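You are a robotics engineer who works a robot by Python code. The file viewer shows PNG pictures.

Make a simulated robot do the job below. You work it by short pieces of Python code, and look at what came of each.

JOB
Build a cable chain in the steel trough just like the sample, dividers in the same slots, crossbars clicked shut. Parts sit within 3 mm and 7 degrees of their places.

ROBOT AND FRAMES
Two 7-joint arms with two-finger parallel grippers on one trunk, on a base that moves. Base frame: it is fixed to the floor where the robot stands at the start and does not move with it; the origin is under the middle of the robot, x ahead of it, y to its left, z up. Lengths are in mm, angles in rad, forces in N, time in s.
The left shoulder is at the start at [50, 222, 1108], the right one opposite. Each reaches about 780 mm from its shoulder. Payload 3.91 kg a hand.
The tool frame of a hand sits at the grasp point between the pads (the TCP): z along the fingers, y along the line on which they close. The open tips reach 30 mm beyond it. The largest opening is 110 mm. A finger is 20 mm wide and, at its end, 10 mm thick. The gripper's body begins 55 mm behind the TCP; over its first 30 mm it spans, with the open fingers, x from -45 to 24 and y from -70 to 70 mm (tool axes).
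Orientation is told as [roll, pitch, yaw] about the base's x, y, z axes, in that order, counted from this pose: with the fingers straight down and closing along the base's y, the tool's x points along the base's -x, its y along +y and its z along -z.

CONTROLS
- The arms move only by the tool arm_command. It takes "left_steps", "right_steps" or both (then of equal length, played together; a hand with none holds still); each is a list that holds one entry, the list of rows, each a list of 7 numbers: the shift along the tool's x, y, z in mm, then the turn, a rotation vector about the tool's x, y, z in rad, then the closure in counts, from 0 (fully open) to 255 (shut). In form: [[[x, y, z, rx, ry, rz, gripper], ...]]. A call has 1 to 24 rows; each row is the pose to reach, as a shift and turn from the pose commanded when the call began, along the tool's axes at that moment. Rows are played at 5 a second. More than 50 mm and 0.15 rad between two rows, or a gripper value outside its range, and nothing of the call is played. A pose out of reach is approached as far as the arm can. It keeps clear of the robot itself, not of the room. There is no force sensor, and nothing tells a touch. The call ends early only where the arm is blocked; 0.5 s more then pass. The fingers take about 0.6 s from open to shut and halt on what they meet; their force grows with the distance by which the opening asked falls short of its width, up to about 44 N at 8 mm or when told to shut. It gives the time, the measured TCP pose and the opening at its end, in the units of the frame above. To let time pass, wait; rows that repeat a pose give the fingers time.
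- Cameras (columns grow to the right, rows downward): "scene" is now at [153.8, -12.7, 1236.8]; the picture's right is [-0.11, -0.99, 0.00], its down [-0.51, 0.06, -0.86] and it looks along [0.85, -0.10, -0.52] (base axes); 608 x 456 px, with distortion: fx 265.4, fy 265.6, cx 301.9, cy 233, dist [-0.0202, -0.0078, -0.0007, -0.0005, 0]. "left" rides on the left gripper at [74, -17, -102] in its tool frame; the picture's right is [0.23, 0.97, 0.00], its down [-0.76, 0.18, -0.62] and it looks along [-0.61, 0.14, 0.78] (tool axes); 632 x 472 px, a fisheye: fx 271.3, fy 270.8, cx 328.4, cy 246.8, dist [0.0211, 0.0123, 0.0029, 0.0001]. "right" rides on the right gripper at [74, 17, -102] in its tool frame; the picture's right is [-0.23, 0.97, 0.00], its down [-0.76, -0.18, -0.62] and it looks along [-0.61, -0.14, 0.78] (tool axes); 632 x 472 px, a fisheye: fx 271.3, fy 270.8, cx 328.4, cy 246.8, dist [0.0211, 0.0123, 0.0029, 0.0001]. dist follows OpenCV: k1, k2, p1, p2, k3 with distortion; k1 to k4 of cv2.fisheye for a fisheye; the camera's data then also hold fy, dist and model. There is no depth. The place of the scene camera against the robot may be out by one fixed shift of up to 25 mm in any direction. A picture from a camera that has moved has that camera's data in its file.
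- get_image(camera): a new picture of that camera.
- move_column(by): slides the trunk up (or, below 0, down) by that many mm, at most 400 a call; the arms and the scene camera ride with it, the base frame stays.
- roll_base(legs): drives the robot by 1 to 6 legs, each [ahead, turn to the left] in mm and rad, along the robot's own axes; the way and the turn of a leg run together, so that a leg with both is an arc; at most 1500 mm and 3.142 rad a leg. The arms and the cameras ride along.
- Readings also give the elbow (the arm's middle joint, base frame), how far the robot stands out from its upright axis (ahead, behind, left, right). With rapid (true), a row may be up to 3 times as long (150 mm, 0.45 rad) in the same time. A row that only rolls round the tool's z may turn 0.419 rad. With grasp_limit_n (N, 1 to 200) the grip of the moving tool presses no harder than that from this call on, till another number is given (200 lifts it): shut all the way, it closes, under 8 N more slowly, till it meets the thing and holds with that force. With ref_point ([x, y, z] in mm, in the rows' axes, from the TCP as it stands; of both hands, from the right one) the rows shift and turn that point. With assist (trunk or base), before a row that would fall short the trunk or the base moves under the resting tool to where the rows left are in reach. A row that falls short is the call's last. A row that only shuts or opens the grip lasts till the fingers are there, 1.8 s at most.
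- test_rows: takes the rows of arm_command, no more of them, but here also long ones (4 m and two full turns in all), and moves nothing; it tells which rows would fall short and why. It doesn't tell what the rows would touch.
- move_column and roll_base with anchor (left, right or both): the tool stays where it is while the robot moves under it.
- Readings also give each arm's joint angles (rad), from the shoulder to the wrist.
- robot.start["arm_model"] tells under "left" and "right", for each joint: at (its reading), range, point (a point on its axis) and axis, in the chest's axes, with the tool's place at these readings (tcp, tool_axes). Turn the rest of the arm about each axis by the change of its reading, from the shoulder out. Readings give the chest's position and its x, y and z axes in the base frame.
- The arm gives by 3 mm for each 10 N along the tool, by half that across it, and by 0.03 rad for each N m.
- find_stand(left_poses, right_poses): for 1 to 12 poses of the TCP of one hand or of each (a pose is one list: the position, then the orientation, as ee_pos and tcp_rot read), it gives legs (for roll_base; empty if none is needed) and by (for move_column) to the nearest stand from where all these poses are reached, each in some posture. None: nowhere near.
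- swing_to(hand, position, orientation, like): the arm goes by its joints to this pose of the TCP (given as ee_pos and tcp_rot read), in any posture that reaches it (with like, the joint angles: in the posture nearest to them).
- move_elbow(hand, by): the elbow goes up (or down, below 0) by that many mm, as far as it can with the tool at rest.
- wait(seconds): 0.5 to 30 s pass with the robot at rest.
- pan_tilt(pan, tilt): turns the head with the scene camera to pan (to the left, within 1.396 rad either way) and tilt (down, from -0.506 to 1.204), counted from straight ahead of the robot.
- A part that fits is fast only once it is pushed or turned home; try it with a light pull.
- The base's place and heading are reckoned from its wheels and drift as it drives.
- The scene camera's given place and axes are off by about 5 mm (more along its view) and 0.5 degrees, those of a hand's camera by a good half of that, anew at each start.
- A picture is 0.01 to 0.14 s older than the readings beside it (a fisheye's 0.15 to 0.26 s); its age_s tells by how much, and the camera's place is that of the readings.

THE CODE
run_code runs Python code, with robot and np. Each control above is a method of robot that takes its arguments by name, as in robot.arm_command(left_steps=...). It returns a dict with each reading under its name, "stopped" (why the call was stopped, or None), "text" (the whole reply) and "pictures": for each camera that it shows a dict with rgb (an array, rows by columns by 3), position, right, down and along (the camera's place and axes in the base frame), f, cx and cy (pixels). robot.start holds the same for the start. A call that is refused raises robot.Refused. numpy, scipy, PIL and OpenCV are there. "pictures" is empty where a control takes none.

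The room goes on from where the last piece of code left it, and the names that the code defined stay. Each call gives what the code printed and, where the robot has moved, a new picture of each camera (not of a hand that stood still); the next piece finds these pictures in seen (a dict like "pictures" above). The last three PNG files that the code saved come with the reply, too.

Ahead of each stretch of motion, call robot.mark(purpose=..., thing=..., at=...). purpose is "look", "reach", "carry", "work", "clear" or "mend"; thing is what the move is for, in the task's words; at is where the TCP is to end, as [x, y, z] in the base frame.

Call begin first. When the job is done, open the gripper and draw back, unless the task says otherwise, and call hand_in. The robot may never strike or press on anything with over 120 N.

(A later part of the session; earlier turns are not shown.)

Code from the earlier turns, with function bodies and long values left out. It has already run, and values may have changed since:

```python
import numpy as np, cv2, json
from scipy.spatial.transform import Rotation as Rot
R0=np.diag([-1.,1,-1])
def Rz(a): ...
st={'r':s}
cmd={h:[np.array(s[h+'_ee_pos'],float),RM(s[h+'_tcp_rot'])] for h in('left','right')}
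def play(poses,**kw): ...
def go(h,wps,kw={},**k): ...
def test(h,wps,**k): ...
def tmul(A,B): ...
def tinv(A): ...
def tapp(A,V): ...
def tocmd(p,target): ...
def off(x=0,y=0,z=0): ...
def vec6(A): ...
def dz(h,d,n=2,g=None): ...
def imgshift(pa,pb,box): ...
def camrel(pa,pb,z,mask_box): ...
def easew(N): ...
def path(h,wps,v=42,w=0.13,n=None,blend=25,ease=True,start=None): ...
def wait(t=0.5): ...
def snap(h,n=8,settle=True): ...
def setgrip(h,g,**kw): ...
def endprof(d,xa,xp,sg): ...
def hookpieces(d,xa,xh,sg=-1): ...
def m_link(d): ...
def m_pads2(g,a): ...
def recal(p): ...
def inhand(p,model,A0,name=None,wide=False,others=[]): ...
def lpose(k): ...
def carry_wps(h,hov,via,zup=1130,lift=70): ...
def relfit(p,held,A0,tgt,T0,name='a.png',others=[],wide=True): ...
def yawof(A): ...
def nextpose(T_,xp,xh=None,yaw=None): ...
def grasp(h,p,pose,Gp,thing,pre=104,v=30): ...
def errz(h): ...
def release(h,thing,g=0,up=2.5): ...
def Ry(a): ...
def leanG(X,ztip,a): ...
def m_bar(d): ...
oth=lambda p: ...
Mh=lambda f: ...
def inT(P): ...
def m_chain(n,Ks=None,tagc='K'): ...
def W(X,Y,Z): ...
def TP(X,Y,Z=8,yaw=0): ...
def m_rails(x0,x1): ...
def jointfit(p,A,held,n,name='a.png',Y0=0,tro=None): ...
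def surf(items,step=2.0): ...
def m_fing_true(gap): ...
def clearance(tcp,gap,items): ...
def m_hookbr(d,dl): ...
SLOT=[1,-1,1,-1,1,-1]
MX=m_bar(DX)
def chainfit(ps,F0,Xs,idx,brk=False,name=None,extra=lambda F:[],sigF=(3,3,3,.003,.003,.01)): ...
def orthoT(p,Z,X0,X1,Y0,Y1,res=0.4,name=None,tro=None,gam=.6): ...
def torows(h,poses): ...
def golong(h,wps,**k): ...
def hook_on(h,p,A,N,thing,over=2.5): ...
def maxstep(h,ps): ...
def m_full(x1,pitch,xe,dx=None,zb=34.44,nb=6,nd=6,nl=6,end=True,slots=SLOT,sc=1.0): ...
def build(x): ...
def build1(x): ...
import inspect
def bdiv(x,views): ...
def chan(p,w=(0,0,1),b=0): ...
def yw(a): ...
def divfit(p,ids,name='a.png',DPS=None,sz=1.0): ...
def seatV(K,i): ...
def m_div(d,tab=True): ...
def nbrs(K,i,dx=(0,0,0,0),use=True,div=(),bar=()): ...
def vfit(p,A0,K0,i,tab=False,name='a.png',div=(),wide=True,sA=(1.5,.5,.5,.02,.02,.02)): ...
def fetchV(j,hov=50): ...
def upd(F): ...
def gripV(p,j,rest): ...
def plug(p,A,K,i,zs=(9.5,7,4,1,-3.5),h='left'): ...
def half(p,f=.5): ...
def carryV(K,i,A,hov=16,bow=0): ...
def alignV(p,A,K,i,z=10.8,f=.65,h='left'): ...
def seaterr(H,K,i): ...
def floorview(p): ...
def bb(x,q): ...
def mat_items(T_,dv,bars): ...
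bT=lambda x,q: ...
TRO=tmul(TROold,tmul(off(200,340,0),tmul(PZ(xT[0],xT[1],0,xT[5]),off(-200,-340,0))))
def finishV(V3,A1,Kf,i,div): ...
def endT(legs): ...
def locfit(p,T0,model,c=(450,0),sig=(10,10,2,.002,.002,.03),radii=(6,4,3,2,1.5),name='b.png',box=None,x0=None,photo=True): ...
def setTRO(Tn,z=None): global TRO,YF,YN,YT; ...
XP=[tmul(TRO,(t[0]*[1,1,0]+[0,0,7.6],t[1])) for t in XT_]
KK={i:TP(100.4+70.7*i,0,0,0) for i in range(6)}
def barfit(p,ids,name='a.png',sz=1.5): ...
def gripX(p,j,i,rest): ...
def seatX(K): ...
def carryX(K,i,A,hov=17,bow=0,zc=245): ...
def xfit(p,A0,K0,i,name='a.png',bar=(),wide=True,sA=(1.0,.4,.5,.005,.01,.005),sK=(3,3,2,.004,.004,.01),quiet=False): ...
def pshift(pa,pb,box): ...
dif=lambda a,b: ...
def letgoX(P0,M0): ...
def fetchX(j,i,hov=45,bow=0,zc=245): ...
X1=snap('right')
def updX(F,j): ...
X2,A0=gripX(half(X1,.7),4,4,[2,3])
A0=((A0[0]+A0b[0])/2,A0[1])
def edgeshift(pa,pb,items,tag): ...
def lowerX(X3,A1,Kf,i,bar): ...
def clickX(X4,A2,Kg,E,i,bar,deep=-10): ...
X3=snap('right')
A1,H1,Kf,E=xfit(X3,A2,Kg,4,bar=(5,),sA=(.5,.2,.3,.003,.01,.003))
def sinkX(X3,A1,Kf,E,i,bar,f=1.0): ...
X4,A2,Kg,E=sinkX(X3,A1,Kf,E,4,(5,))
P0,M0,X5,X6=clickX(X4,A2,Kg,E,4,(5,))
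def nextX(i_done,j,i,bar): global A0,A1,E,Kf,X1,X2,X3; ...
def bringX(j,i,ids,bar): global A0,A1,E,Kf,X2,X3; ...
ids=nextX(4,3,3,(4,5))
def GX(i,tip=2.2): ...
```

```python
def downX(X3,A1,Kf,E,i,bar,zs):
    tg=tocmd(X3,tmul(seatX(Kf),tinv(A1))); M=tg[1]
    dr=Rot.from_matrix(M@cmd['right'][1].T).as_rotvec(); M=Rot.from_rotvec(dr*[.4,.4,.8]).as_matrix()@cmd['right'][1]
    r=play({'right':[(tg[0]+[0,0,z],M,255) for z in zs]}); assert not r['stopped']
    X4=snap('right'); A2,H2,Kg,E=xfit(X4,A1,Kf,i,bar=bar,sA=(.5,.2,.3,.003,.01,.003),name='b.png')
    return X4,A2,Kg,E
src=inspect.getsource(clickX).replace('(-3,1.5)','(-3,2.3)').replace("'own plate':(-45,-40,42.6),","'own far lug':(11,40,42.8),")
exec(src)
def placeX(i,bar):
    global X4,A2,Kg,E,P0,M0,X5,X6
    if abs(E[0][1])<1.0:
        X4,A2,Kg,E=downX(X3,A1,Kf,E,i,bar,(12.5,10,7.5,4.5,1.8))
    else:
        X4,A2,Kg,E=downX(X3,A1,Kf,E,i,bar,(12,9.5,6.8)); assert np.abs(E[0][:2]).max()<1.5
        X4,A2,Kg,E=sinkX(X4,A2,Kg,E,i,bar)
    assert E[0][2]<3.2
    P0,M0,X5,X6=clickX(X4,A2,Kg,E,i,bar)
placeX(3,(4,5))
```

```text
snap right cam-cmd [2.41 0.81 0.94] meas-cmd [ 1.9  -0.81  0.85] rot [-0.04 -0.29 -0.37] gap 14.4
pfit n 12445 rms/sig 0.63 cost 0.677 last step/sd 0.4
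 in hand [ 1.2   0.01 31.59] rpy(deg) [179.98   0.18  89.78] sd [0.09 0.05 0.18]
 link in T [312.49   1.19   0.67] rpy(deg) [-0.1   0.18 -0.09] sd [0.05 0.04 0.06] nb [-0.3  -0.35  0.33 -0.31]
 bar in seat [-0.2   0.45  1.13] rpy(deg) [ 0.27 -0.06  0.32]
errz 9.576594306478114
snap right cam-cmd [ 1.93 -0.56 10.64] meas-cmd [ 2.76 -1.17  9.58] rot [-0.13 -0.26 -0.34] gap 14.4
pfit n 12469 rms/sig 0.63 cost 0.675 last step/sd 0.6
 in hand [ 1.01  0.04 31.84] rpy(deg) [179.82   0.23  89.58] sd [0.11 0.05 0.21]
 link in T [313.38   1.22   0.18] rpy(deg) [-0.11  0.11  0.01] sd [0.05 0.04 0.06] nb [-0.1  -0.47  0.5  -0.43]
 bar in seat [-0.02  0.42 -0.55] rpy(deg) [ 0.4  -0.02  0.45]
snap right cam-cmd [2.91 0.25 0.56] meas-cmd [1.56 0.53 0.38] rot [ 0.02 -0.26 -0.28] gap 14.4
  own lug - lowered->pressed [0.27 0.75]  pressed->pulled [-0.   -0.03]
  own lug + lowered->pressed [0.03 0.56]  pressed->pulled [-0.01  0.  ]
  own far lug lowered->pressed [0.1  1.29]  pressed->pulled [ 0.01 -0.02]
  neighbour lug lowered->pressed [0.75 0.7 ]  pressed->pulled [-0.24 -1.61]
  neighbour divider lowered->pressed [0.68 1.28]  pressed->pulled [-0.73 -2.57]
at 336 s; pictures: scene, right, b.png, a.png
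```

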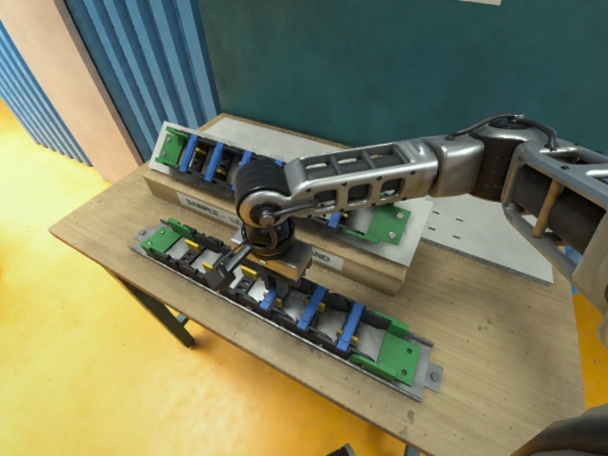

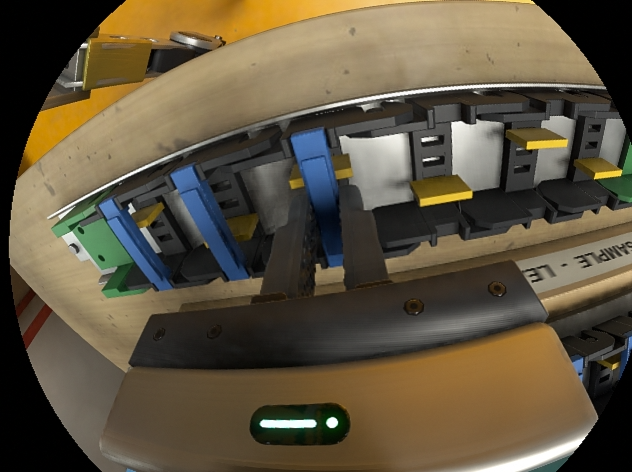

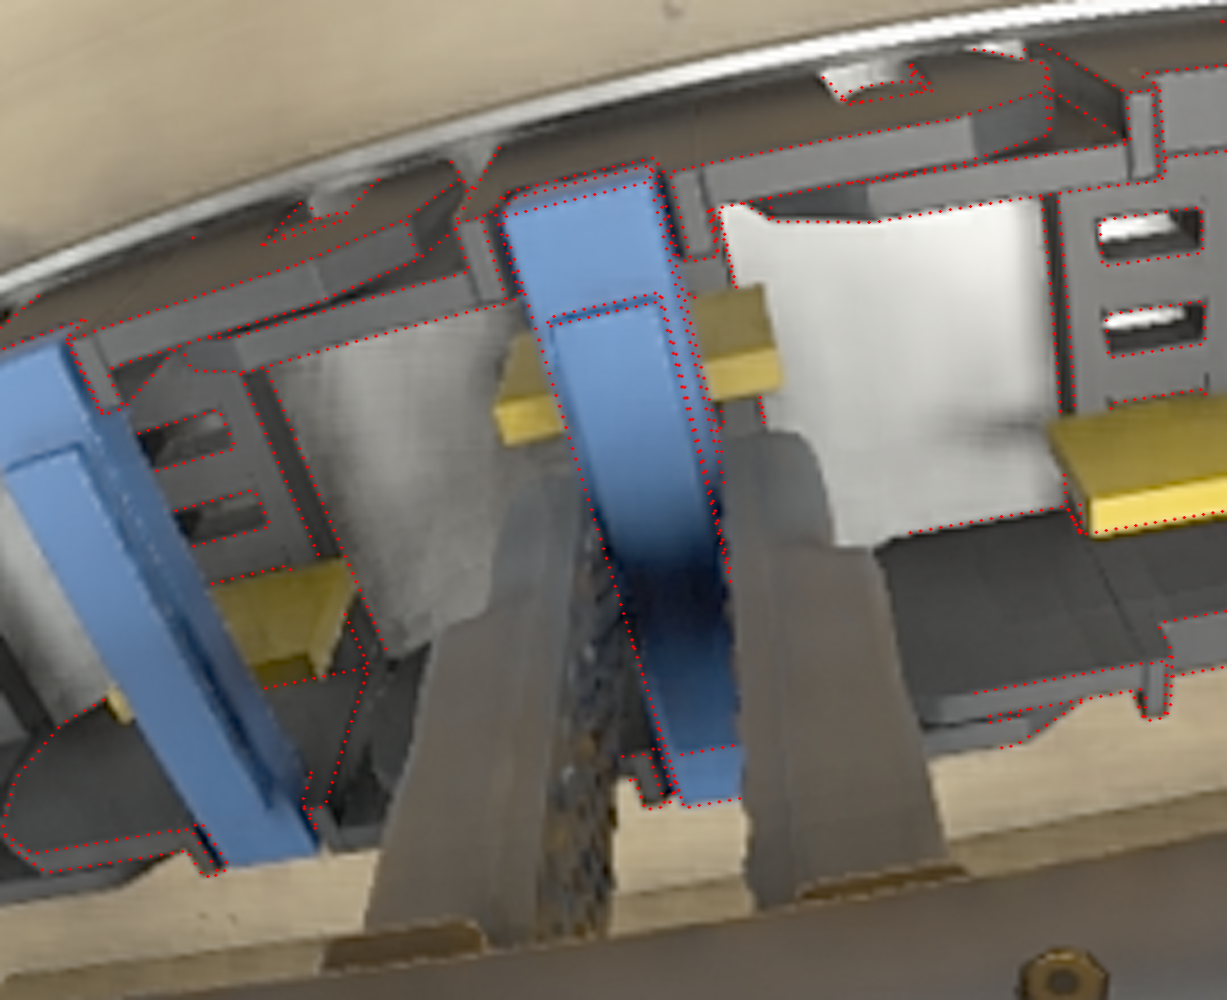

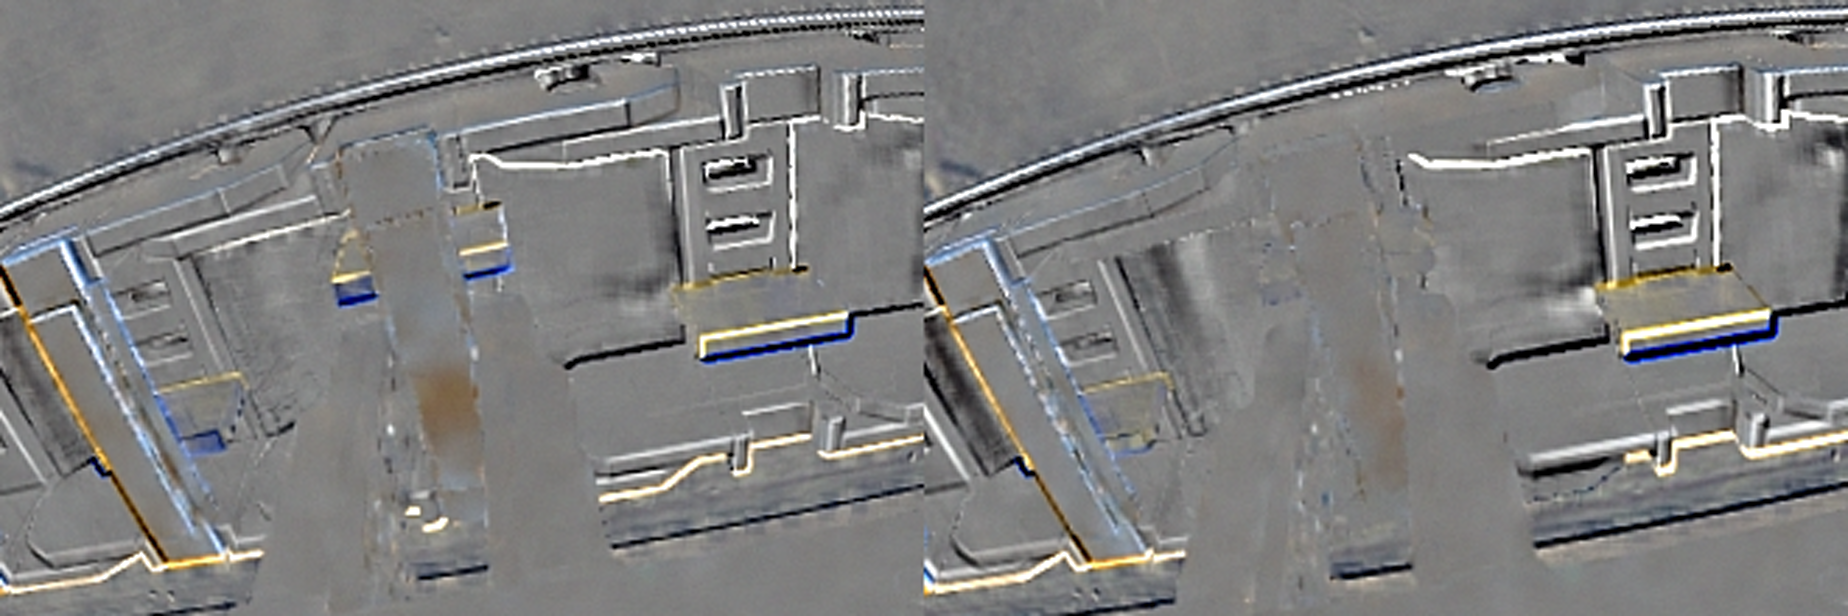

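```python
ids=nextX(3,2,2,(3,4,5))
```

```text
snap right cam-cmd [3.65 0.12 0.76] meas-cmd [ 2.46  0.43 -0.62] rot [-0.19 -0.22 -0.25] gap 29.9
pfit n 13557 rms/sig 0.64 cost 0.688 last step/sd 1.6
 in hand [ 1.12 -0.21 29.07] rpy(deg) [179.33   0.49  89.84] sd [0.13 0.06 0.25]
 link in T [312.41   2.36   0.33] rpy(deg) [-0.07  0.19 -0.01] sd [0.05 0.03 0.06] nb [-0.19 -0.5   0.08 -0.32]
 bar in seat [ 0.1  -0.01 -0.47] rpy(deg) [0.8 0.1 0.3]
every row is in reach
elbow [699.0, -373.5, 1176.9] [1.253, 1.009, -1.374, 1.215, -1.702, 1.447, 1.063]
snap right cam-cmd [3.26 0.18 1.67] meas-cmd [ 1.48 -0.42  0.55] rot [-0.12  0.13  0.13] gap 41.6
n 706 med|e| 0.25 inl 0.87
pfit n 4568 rms/sig 0.59 cost 0.496 last step/sd 0.0
[-0.68 -0.69  0.82] [0.29 0.3  0.17] [[ 0.06  0.08 -0.  ]
 [-0.21 -0.11 -0.  ]
 [ 0.17  0.01 -0.  ]]
0 [318.66 336.89   7.48] rpy(deg) [0.   0.   0.32]
1 [373.29 337.02   7.48] rpy(deg) [0.   0.   0.16]
2 [428.35 337.26   7.48] rpy(deg) [0.   0.   0.25]
at 342 s; pictures: scene, right, c.png, b.png
```

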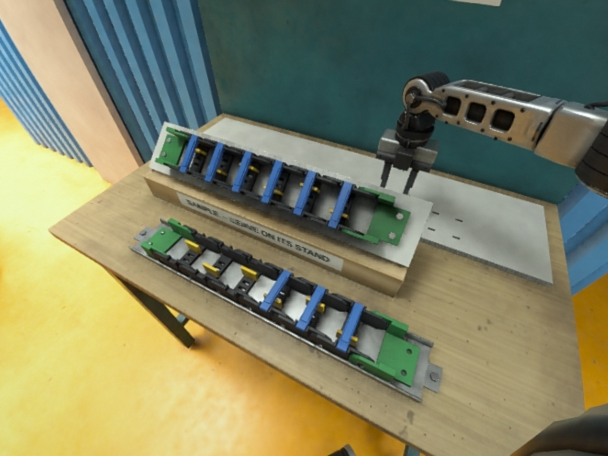

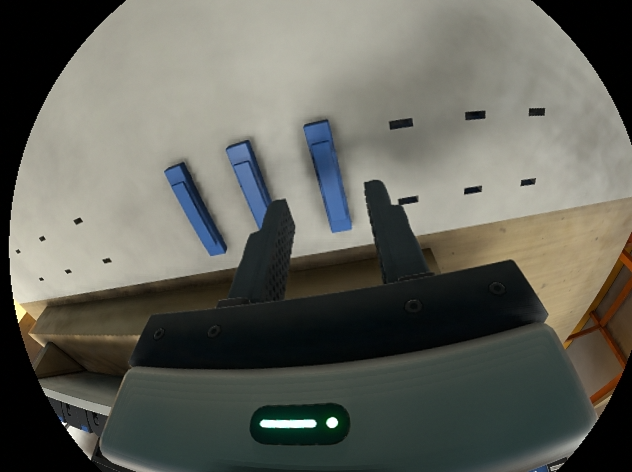

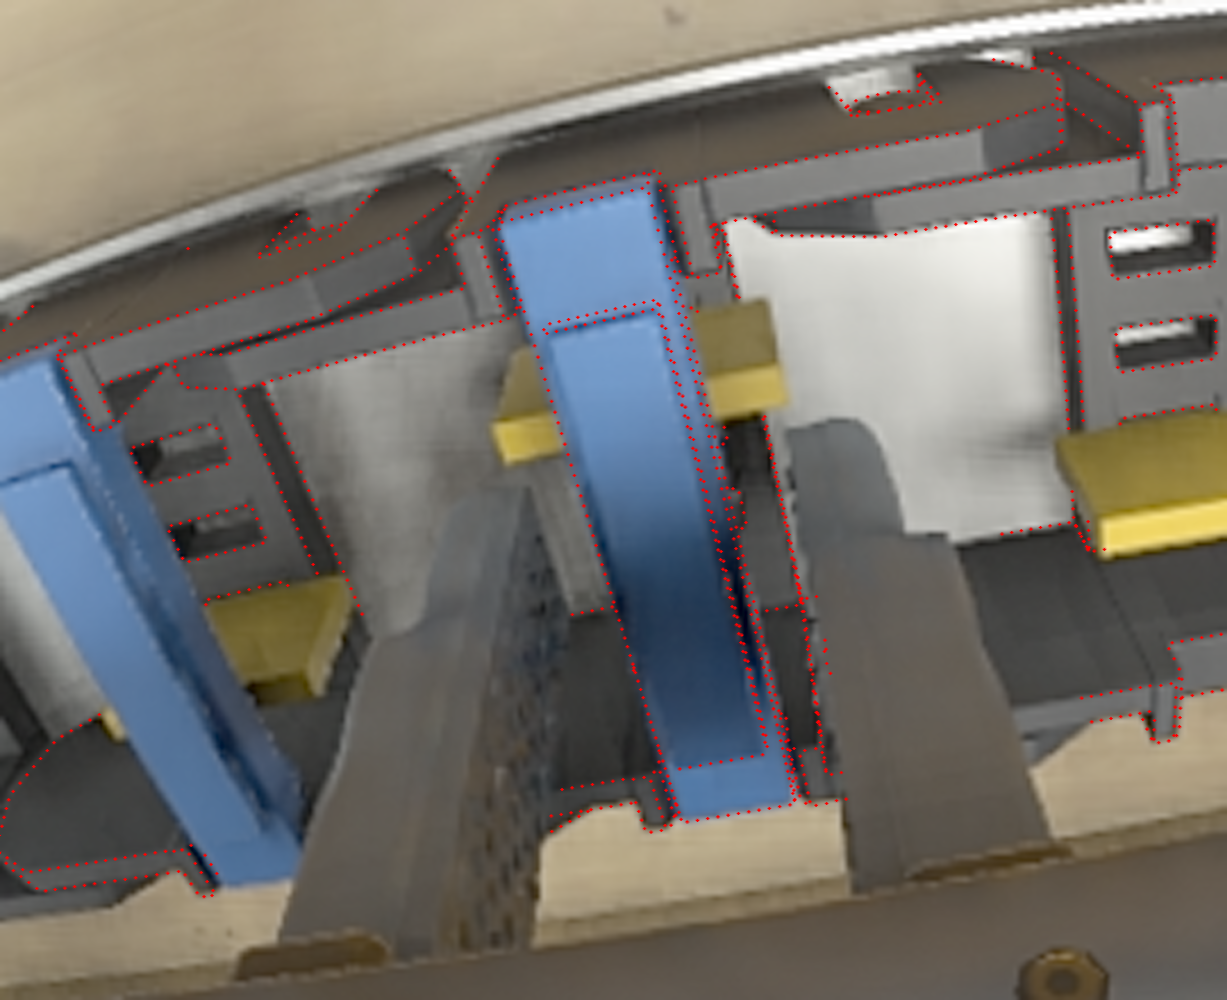

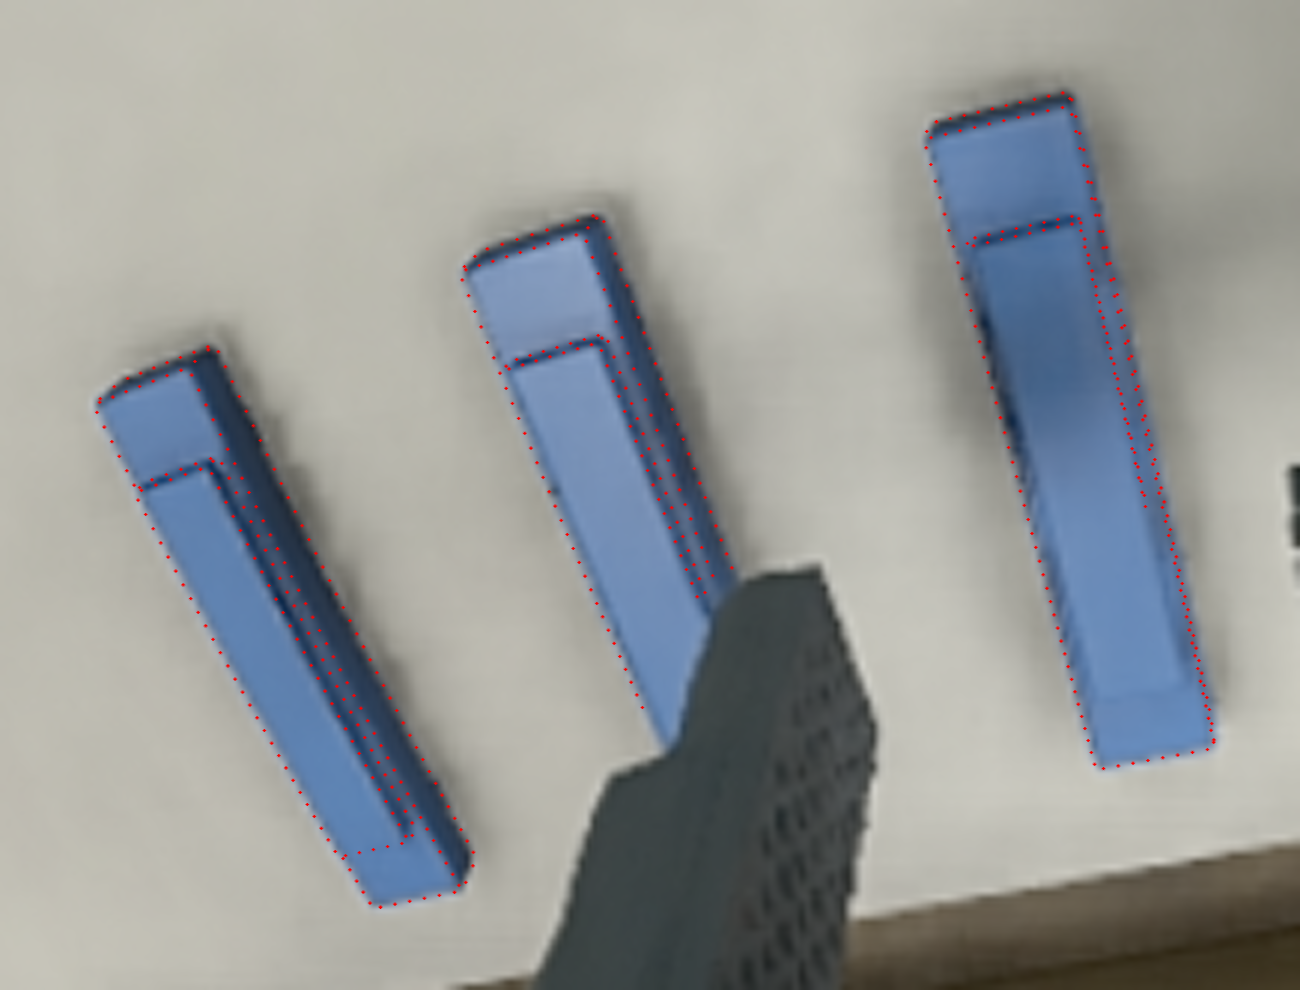

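```python
KK[2]=(KK[2][0]-TRO[1]@[0,1.0,0],KK[2][1])
bringX(2,2,ids,(3,4,5))
```

```text
gap 14.5
snap right cam-cmd [ 2.95 -0.67  1.8 ] meas-cmd [ 2.38 -0.35  1.2 ] rot [-0.   -0.1  -0.22] gap 14.5
 kin [-3.1  -0.44 32.91] rpy(deg) [179.76   0.1   89.65]
 shift [ 0.71 -0.22  1.16] [0.04 0.05 0.07]
 vis [-2.41 -0.17 31.76] rpy(deg) [179.76   0.1   89.65]
pfit n 1471 rms/sig 0.60 cost 0.509 last step/sd 0.7
 ppose [ 826.82 -120.19  873.92] [  0.84  -1.03 -85.18] sd [0.13 0.06 0.26] [0.2  0.42 0.07]
 in hand [-2.    0.11 31.07] rpy(deg) [-179.4     1.13   90.41]
every row is in reach
elbow [636.0, -197.4, 1150.9] [1.297, 0.38, -1.539, 1.66, -1.833, 1.524, -0.986]
snap right cam-cmd [4.27 2.35 0.13] meas-cmd [ 2.92  0.28 -0.43] rot [ 0.   -0.09 -0.19] gap 14.5
pfit n 11913 rms/sig 0.61 cost 0.650 last step/sd 1.0
 in hand [-2.11  0.15 31.42] rpy(deg) [-179.93    0.03   89.87] sd [0.11 0.06 0.21]
 link in T [241.91   1.24   0.37] rpy(deg) [-0.18  0.09  0.04] sd [0.05 0.03 0.07] nb [-0.51  0.18  0.19  0.33]
 bar in seat [-1.44  1.84 15.04] rpy(deg) [ 0.2  -0.07 -0.1 ]
at 349 s; pictures: scene, right, a.png
```

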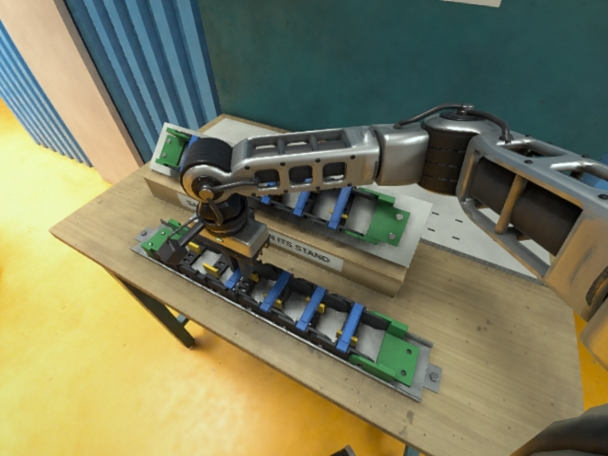

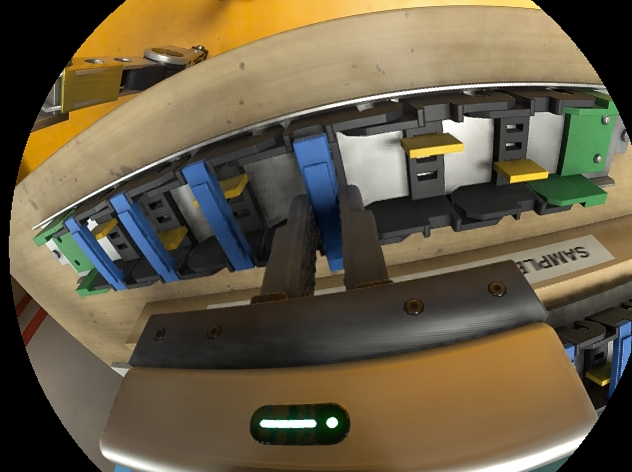

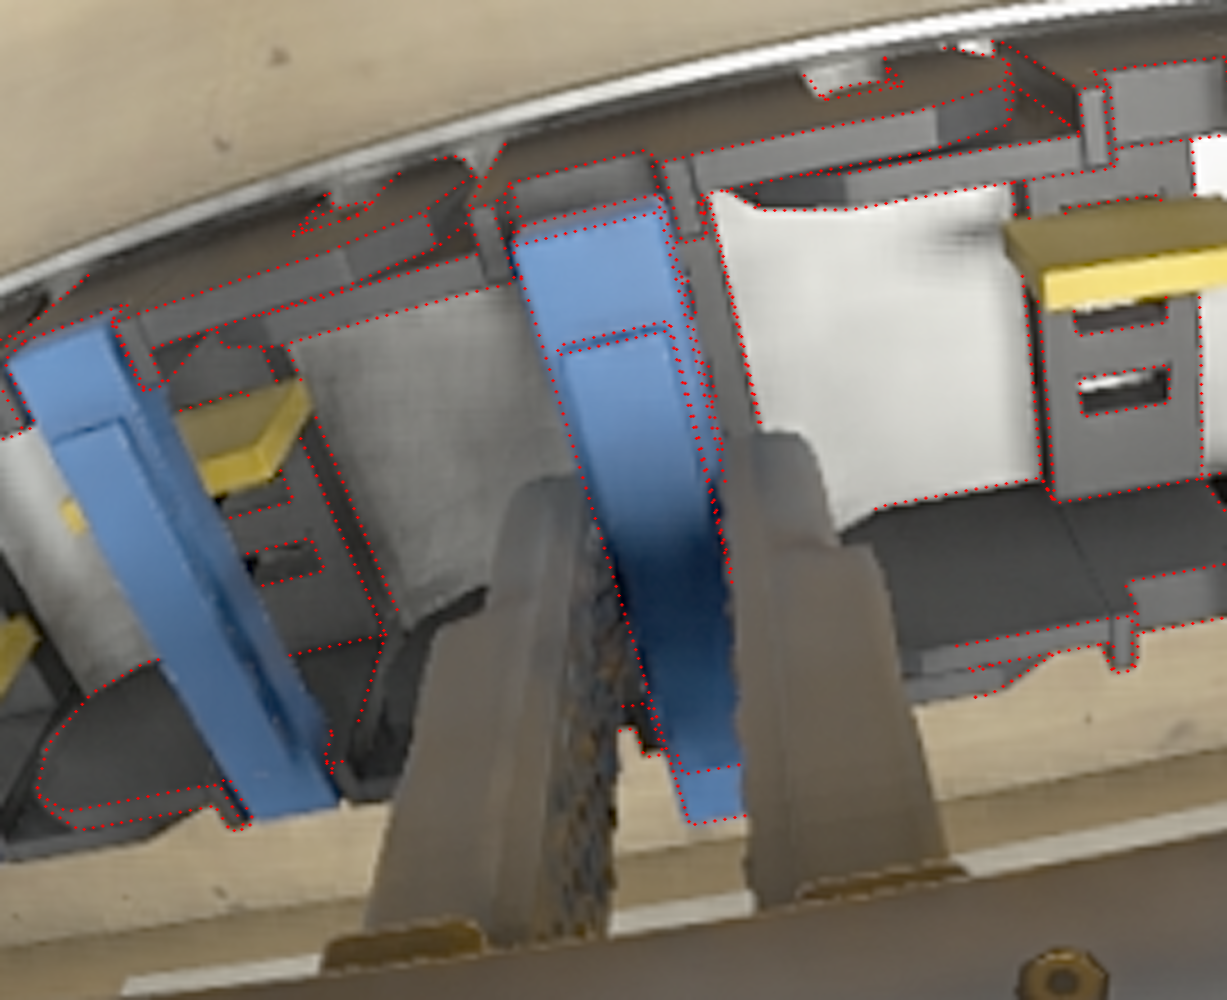

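```python
placeX(2,(3,4,5))
```

```text
snap right cam-cmd [ 3.19  0.77 -0.43] meas-cmd [ 1.95 -1.   -0.5 ] rot [-0.03 -0.17 -0.34] gap 14.5
pfit n 12210 rms/sig 0.63 cost 0.654 last step/sd 0.5
 in hand [-2.01  0.29 31.36] rpy(deg) [-179.73    0.07   89.71] sd [0.09 0.05 0.18]
 link in T [242.59   0.51  -0.1 ] rpy(deg) [-0.2   0.11  0.01] sd [0.05 0.03 0.07] nb [-0.45  0.22  0.15  0.34]
 bar in seat [ 0.53 -0.46  7.03] rpy(deg) [ 0.02 -0.05  0.03]
snap right cam-cmd [ 3.72 -0.07 -0.12] meas-cmd [ 1.85 -0.67 -0.67] rot [ 0.06 -0.17 -0.17] gap 14.5
pfit n 12400 rms/sig 0.62 cost 0.640 last step/sd 0.5
 in hand [-2.2   0.45 31.61] rpy(deg) [-179.93    0.1    89.37] sd [0.1  0.05 0.19]
 link in T [242.82   1.    -0.07] rpy(deg) [-0.24  0.14  0.05] sd [0.05 0.03 0.06] nb [-0.48  0.18  0.13  0.4 ]
 bar in seat [-0.17 -0.11  1.28] rpy(deg) [0.27 0.03 0.49]
errz 9.80793762874066
snap right cam-cmd [ 3.64  0.64 10.23] meas-cmd [ 2.27 -1.47  9.81] rot [-0.01 -0.06 -0.19] gap 14.5
pfit n 12520 rms/sig 0.63 cost 0.651 last step/sd 0.5
 in hand [-2.3   0.63 31.83] rpy(deg) [179.98   0.11  88.99] sd [0.12 0.06 0.21]
 link in T [243.18   0.85   0.55] rpy(deg) [-0.23  0.16  0.11] sd [0.05 0.03 0.06] nb [-0.47  0.29  0.17  0.38]
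 bar in seat [-0.52  0.32 -0.42] rpy(deg) [ 0.23 -0.04  0.8 ]
snap right cam-cmd [ 3.21  0.62 -0.89] meas-cmd [ 2.67  0.43 -1.09] rot [ 0.02 -0.08 -0.25] gap 14.5
  own lug - lowered->pressed [-0.07  0.89]  pressed->pulled [-0.   -0.12]
  own lug + lowered->pressed [-0.15  0.05]  pressed->pulled [-0.  0.]
  own far lug lowered->pressed [-0.01  0.7 ]  pressed->pulled [ 0.01 -0.05]
  neighbour lug lowered->pressed [0.24 0.27]  pressed->pulled [-1.52 -1.25]
  neighbour divider lowered->pressed [0.29 0.68]  pressed->pulled [-1.04 -1.8 ]
at 354 s; pictures: scene, right, b.png, a.png
```

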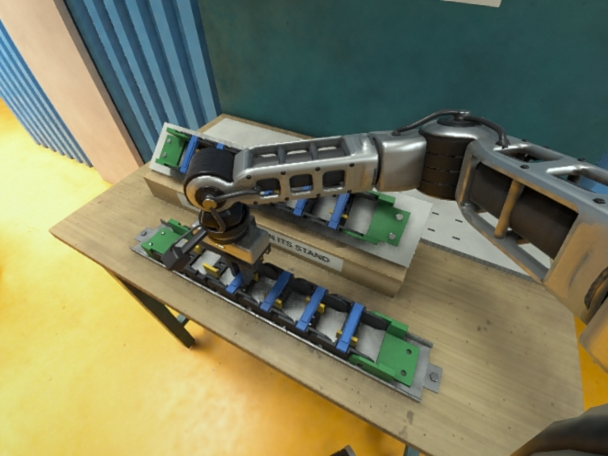

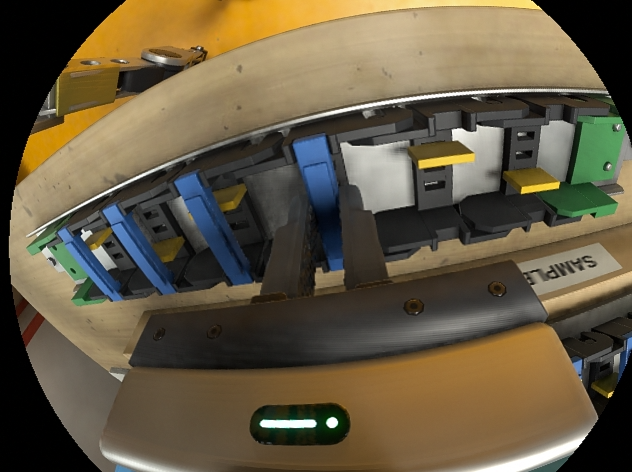

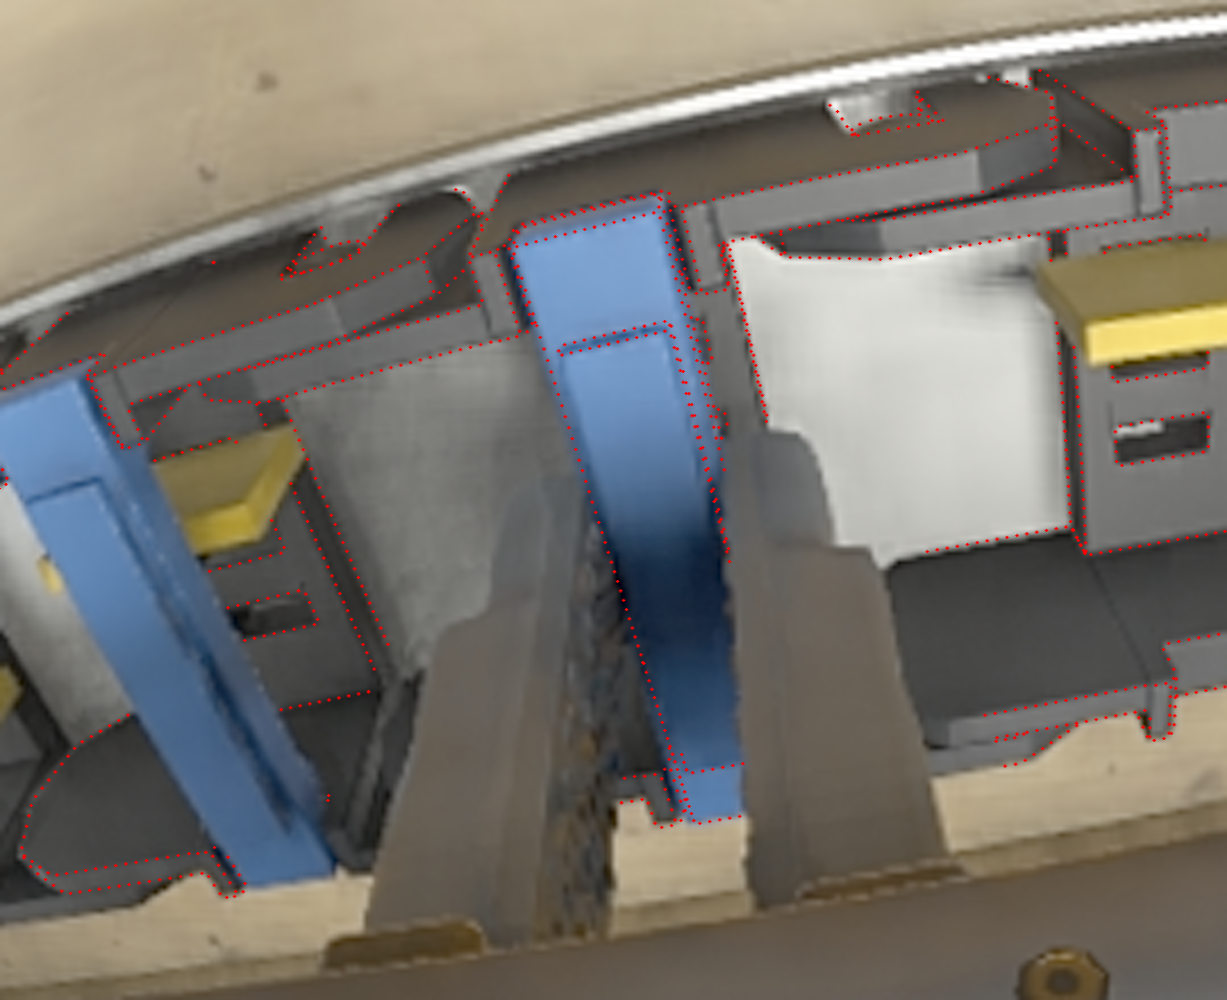

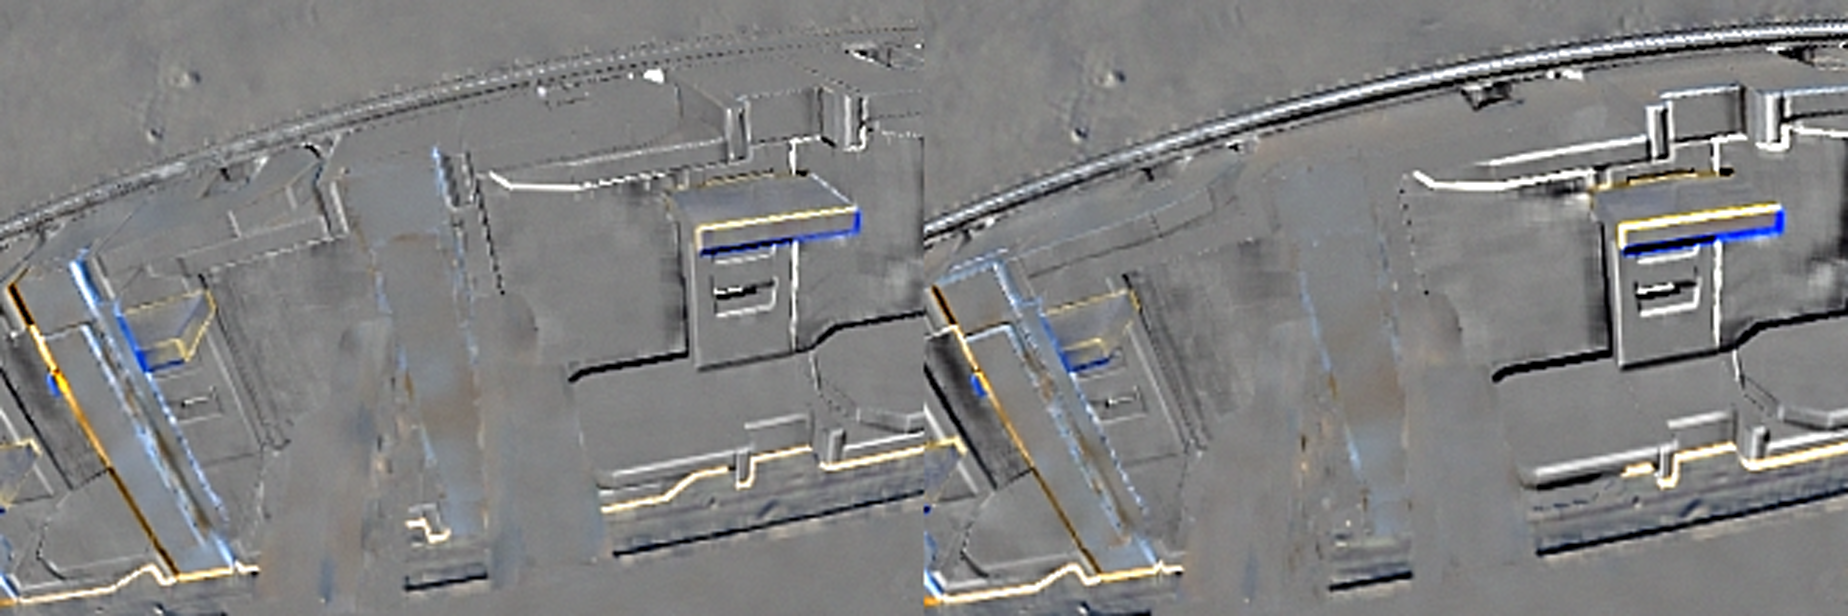

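```python
ids=nextX(2,1,1,(2,3,4,5))
```

```text
snap right cam-cmd [ 2.2  -0.97 -0.63] meas-cmd [ 1.87 -0.37 -1.49] rot [-0.   -0.1  -0.19] gap 29.7
pfit n 13220 rms/sig 0.60 cost 0.611 last step/sd 0.7
 in hand [-3.08  0.42 29.71] rpy(deg) [-179.94    0.46   89.88] sd [0.14 0.05 0.24]
 link in T [242.96   0.71  -0.98] rpy(deg) [-0.22  0.13  0.11] sd [0.05 0.03 0.06] nb [-0.58  0.15 -0.23  0.46]
 bar in seat [ 0.1   0.33 -0.35] rpy(deg) [ 0.19  0.35 -0.09]
every row is in reach
elbow [694.6, -324.5, 1174.7] [1.274, 0.84, -1.358, 1.066, -1.737, 1.468, 1.084]
snap right cam-cmd [ 4.6  -1.28  0.15] meas-cmd [ 3.24 -1.58 -0.78] rot [ 0.01  0.05 -0.22] gap 41.7
n 509 med|e| 0.31 inl 0.76
pfit n 2963 rms/sig 0.54 cost 0.500 last step/sd 0.0
[ 1.57 -1.15 -0.18] [0.36 0.36 0.22] [[-0.13 -0.01 -0.  ]
 [ 0.16  0.05 -0.  ]]
0 [319.82 338.34   7.3 ] rpy(deg) [0.   0.   0.14]
1 [374.74 338.53   7.3 ] rpy(deg) [0.   0.   0.16]
at 361 s; pictures: scene, right, c.png, b.png
```

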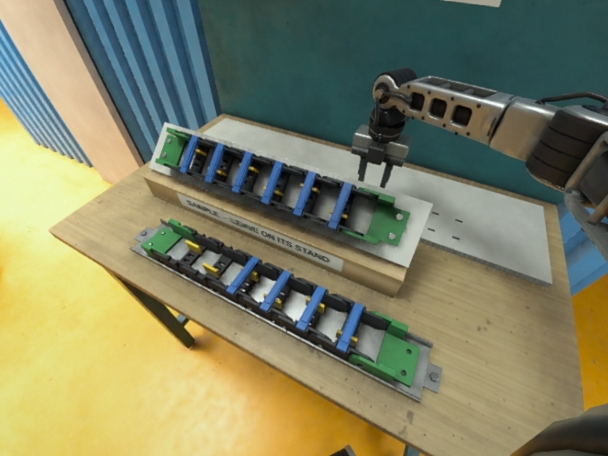

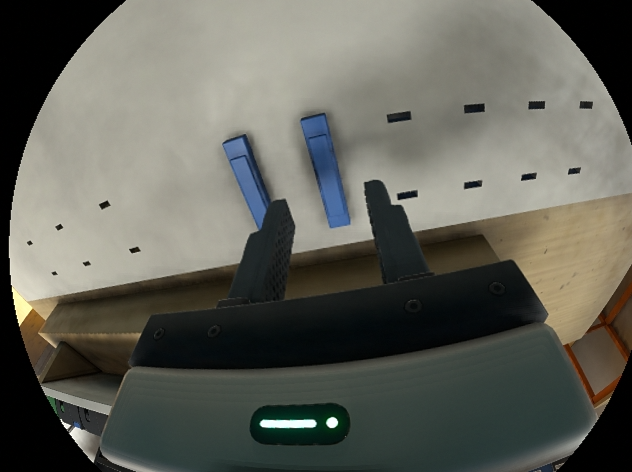

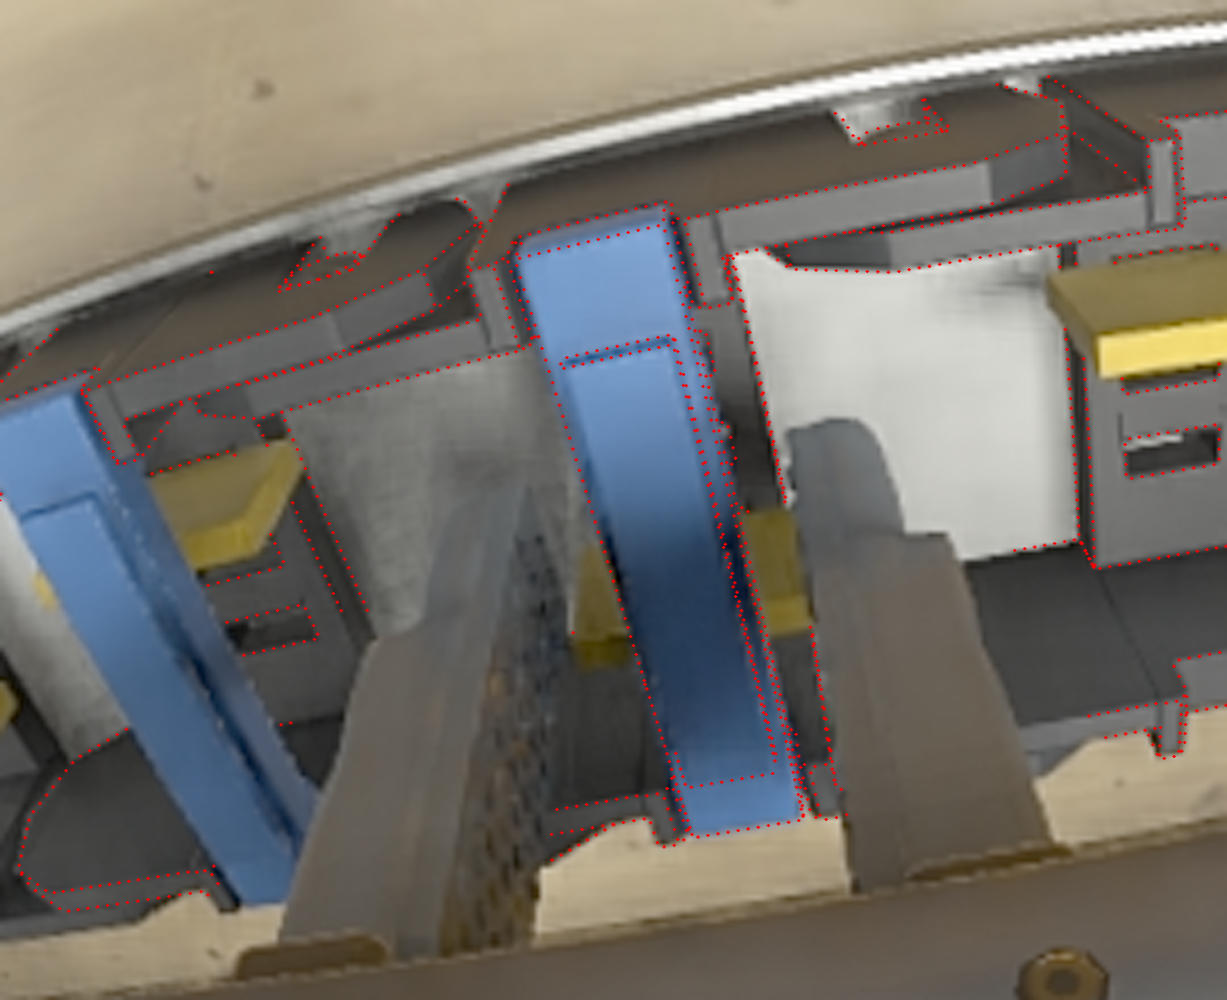

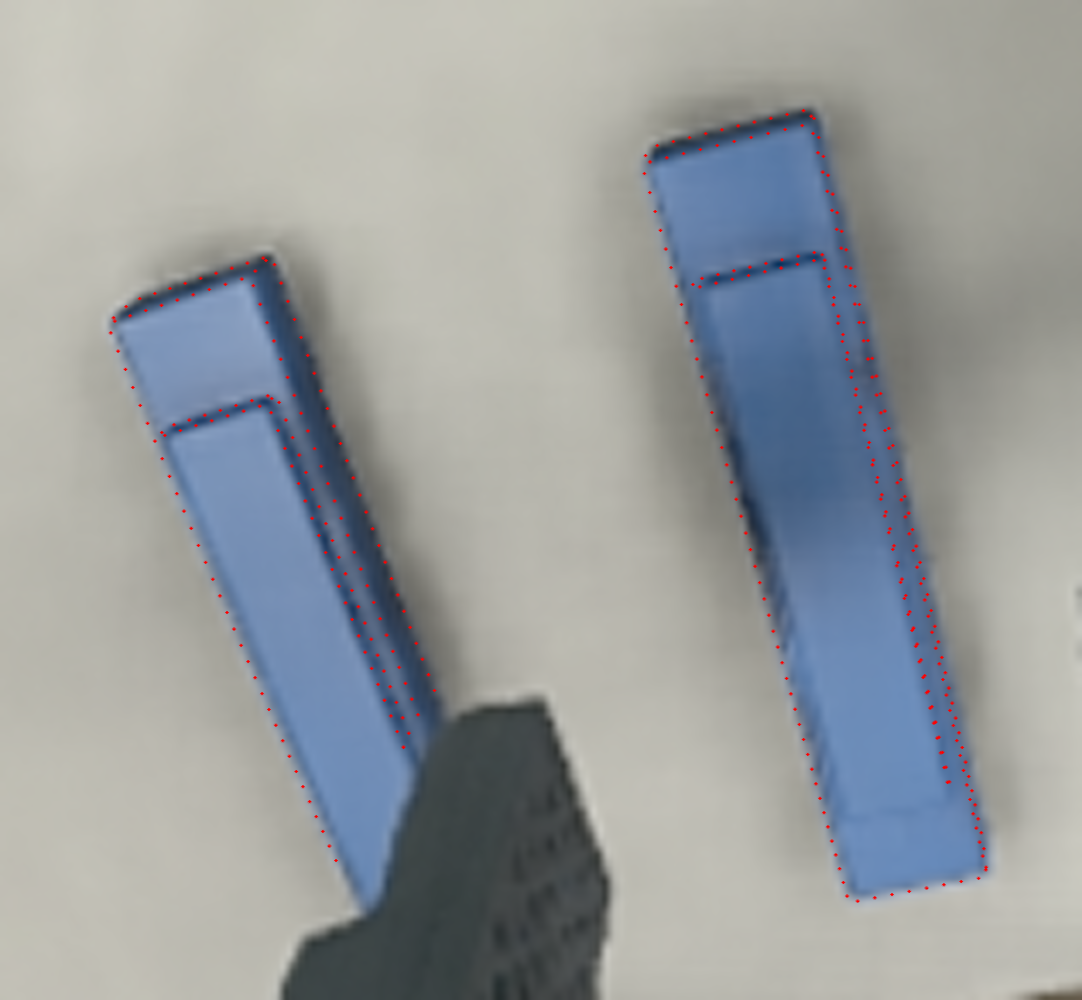

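```python
KK[1]=TP(172.3,0.0,0,0)
bringX(1,1,ids,(2,3,4,5))
```

```text
gap 14.6
snap right cam-cmd [3.25 0.84 0.03] meas-cmd [ 1.74 -2.17  0.49] rot [ 0.07  0.14 -0.35] gap 14.6
 kin [ 2.26  0.39 32.67] rpy(deg) [-179.92    0.07   89.87]
 shift [-1.36  0.56 -0.48] [0.1  0.16 0.31]
 vis [ 0.96 -0.29 33.15] rpy(deg) [-179.92    0.07   89.87]
pfit n 1558 rms/sig 0.63 cost 0.579 last step/sd 0.5
 ppose [821.21 -65.79 873.4 ] [  0.74  -0.4  -84.31] sd [0.11 0.06 0.24] [0.2  0.42 0.07]
 in hand [ 1.52 -0.13 31.17] rpy(deg) [-179.17    0.47   89.77]
every row is in reach
elbow [595.8, -154.2, 1159.5] [1.332, 0.168, -1.539, 1.295, -1.796, 1.497, -1.138]
snap right cam-cmd [ 3.55 -0.13 -0.54] meas-cmd [ 1.78  1.46 -0.61] rot [ 0.   -0.04 -0.08] gap 14.6
pfit n 11827 rms/sig 0.63 cost 0.694 last step/sd 0.8
 in hand [ 1.2  -0.17 31.9 ] rpy(deg) [-179.86    0.15   89.75] sd [0.1  0.05 0.21]
 link in T [172.38   1.13  -0.25] rpy(deg) [-0.09  0.05  0.02] sd [0.05 0.04 0.08] nb [-0.67 -0.51  0.72 -0.29]
 bar in seat [-0.43 -0.24 14.93] rpy(deg) [-0.01  0.1   0.16]
at 367 s; pictures: scene, right, a.png
```

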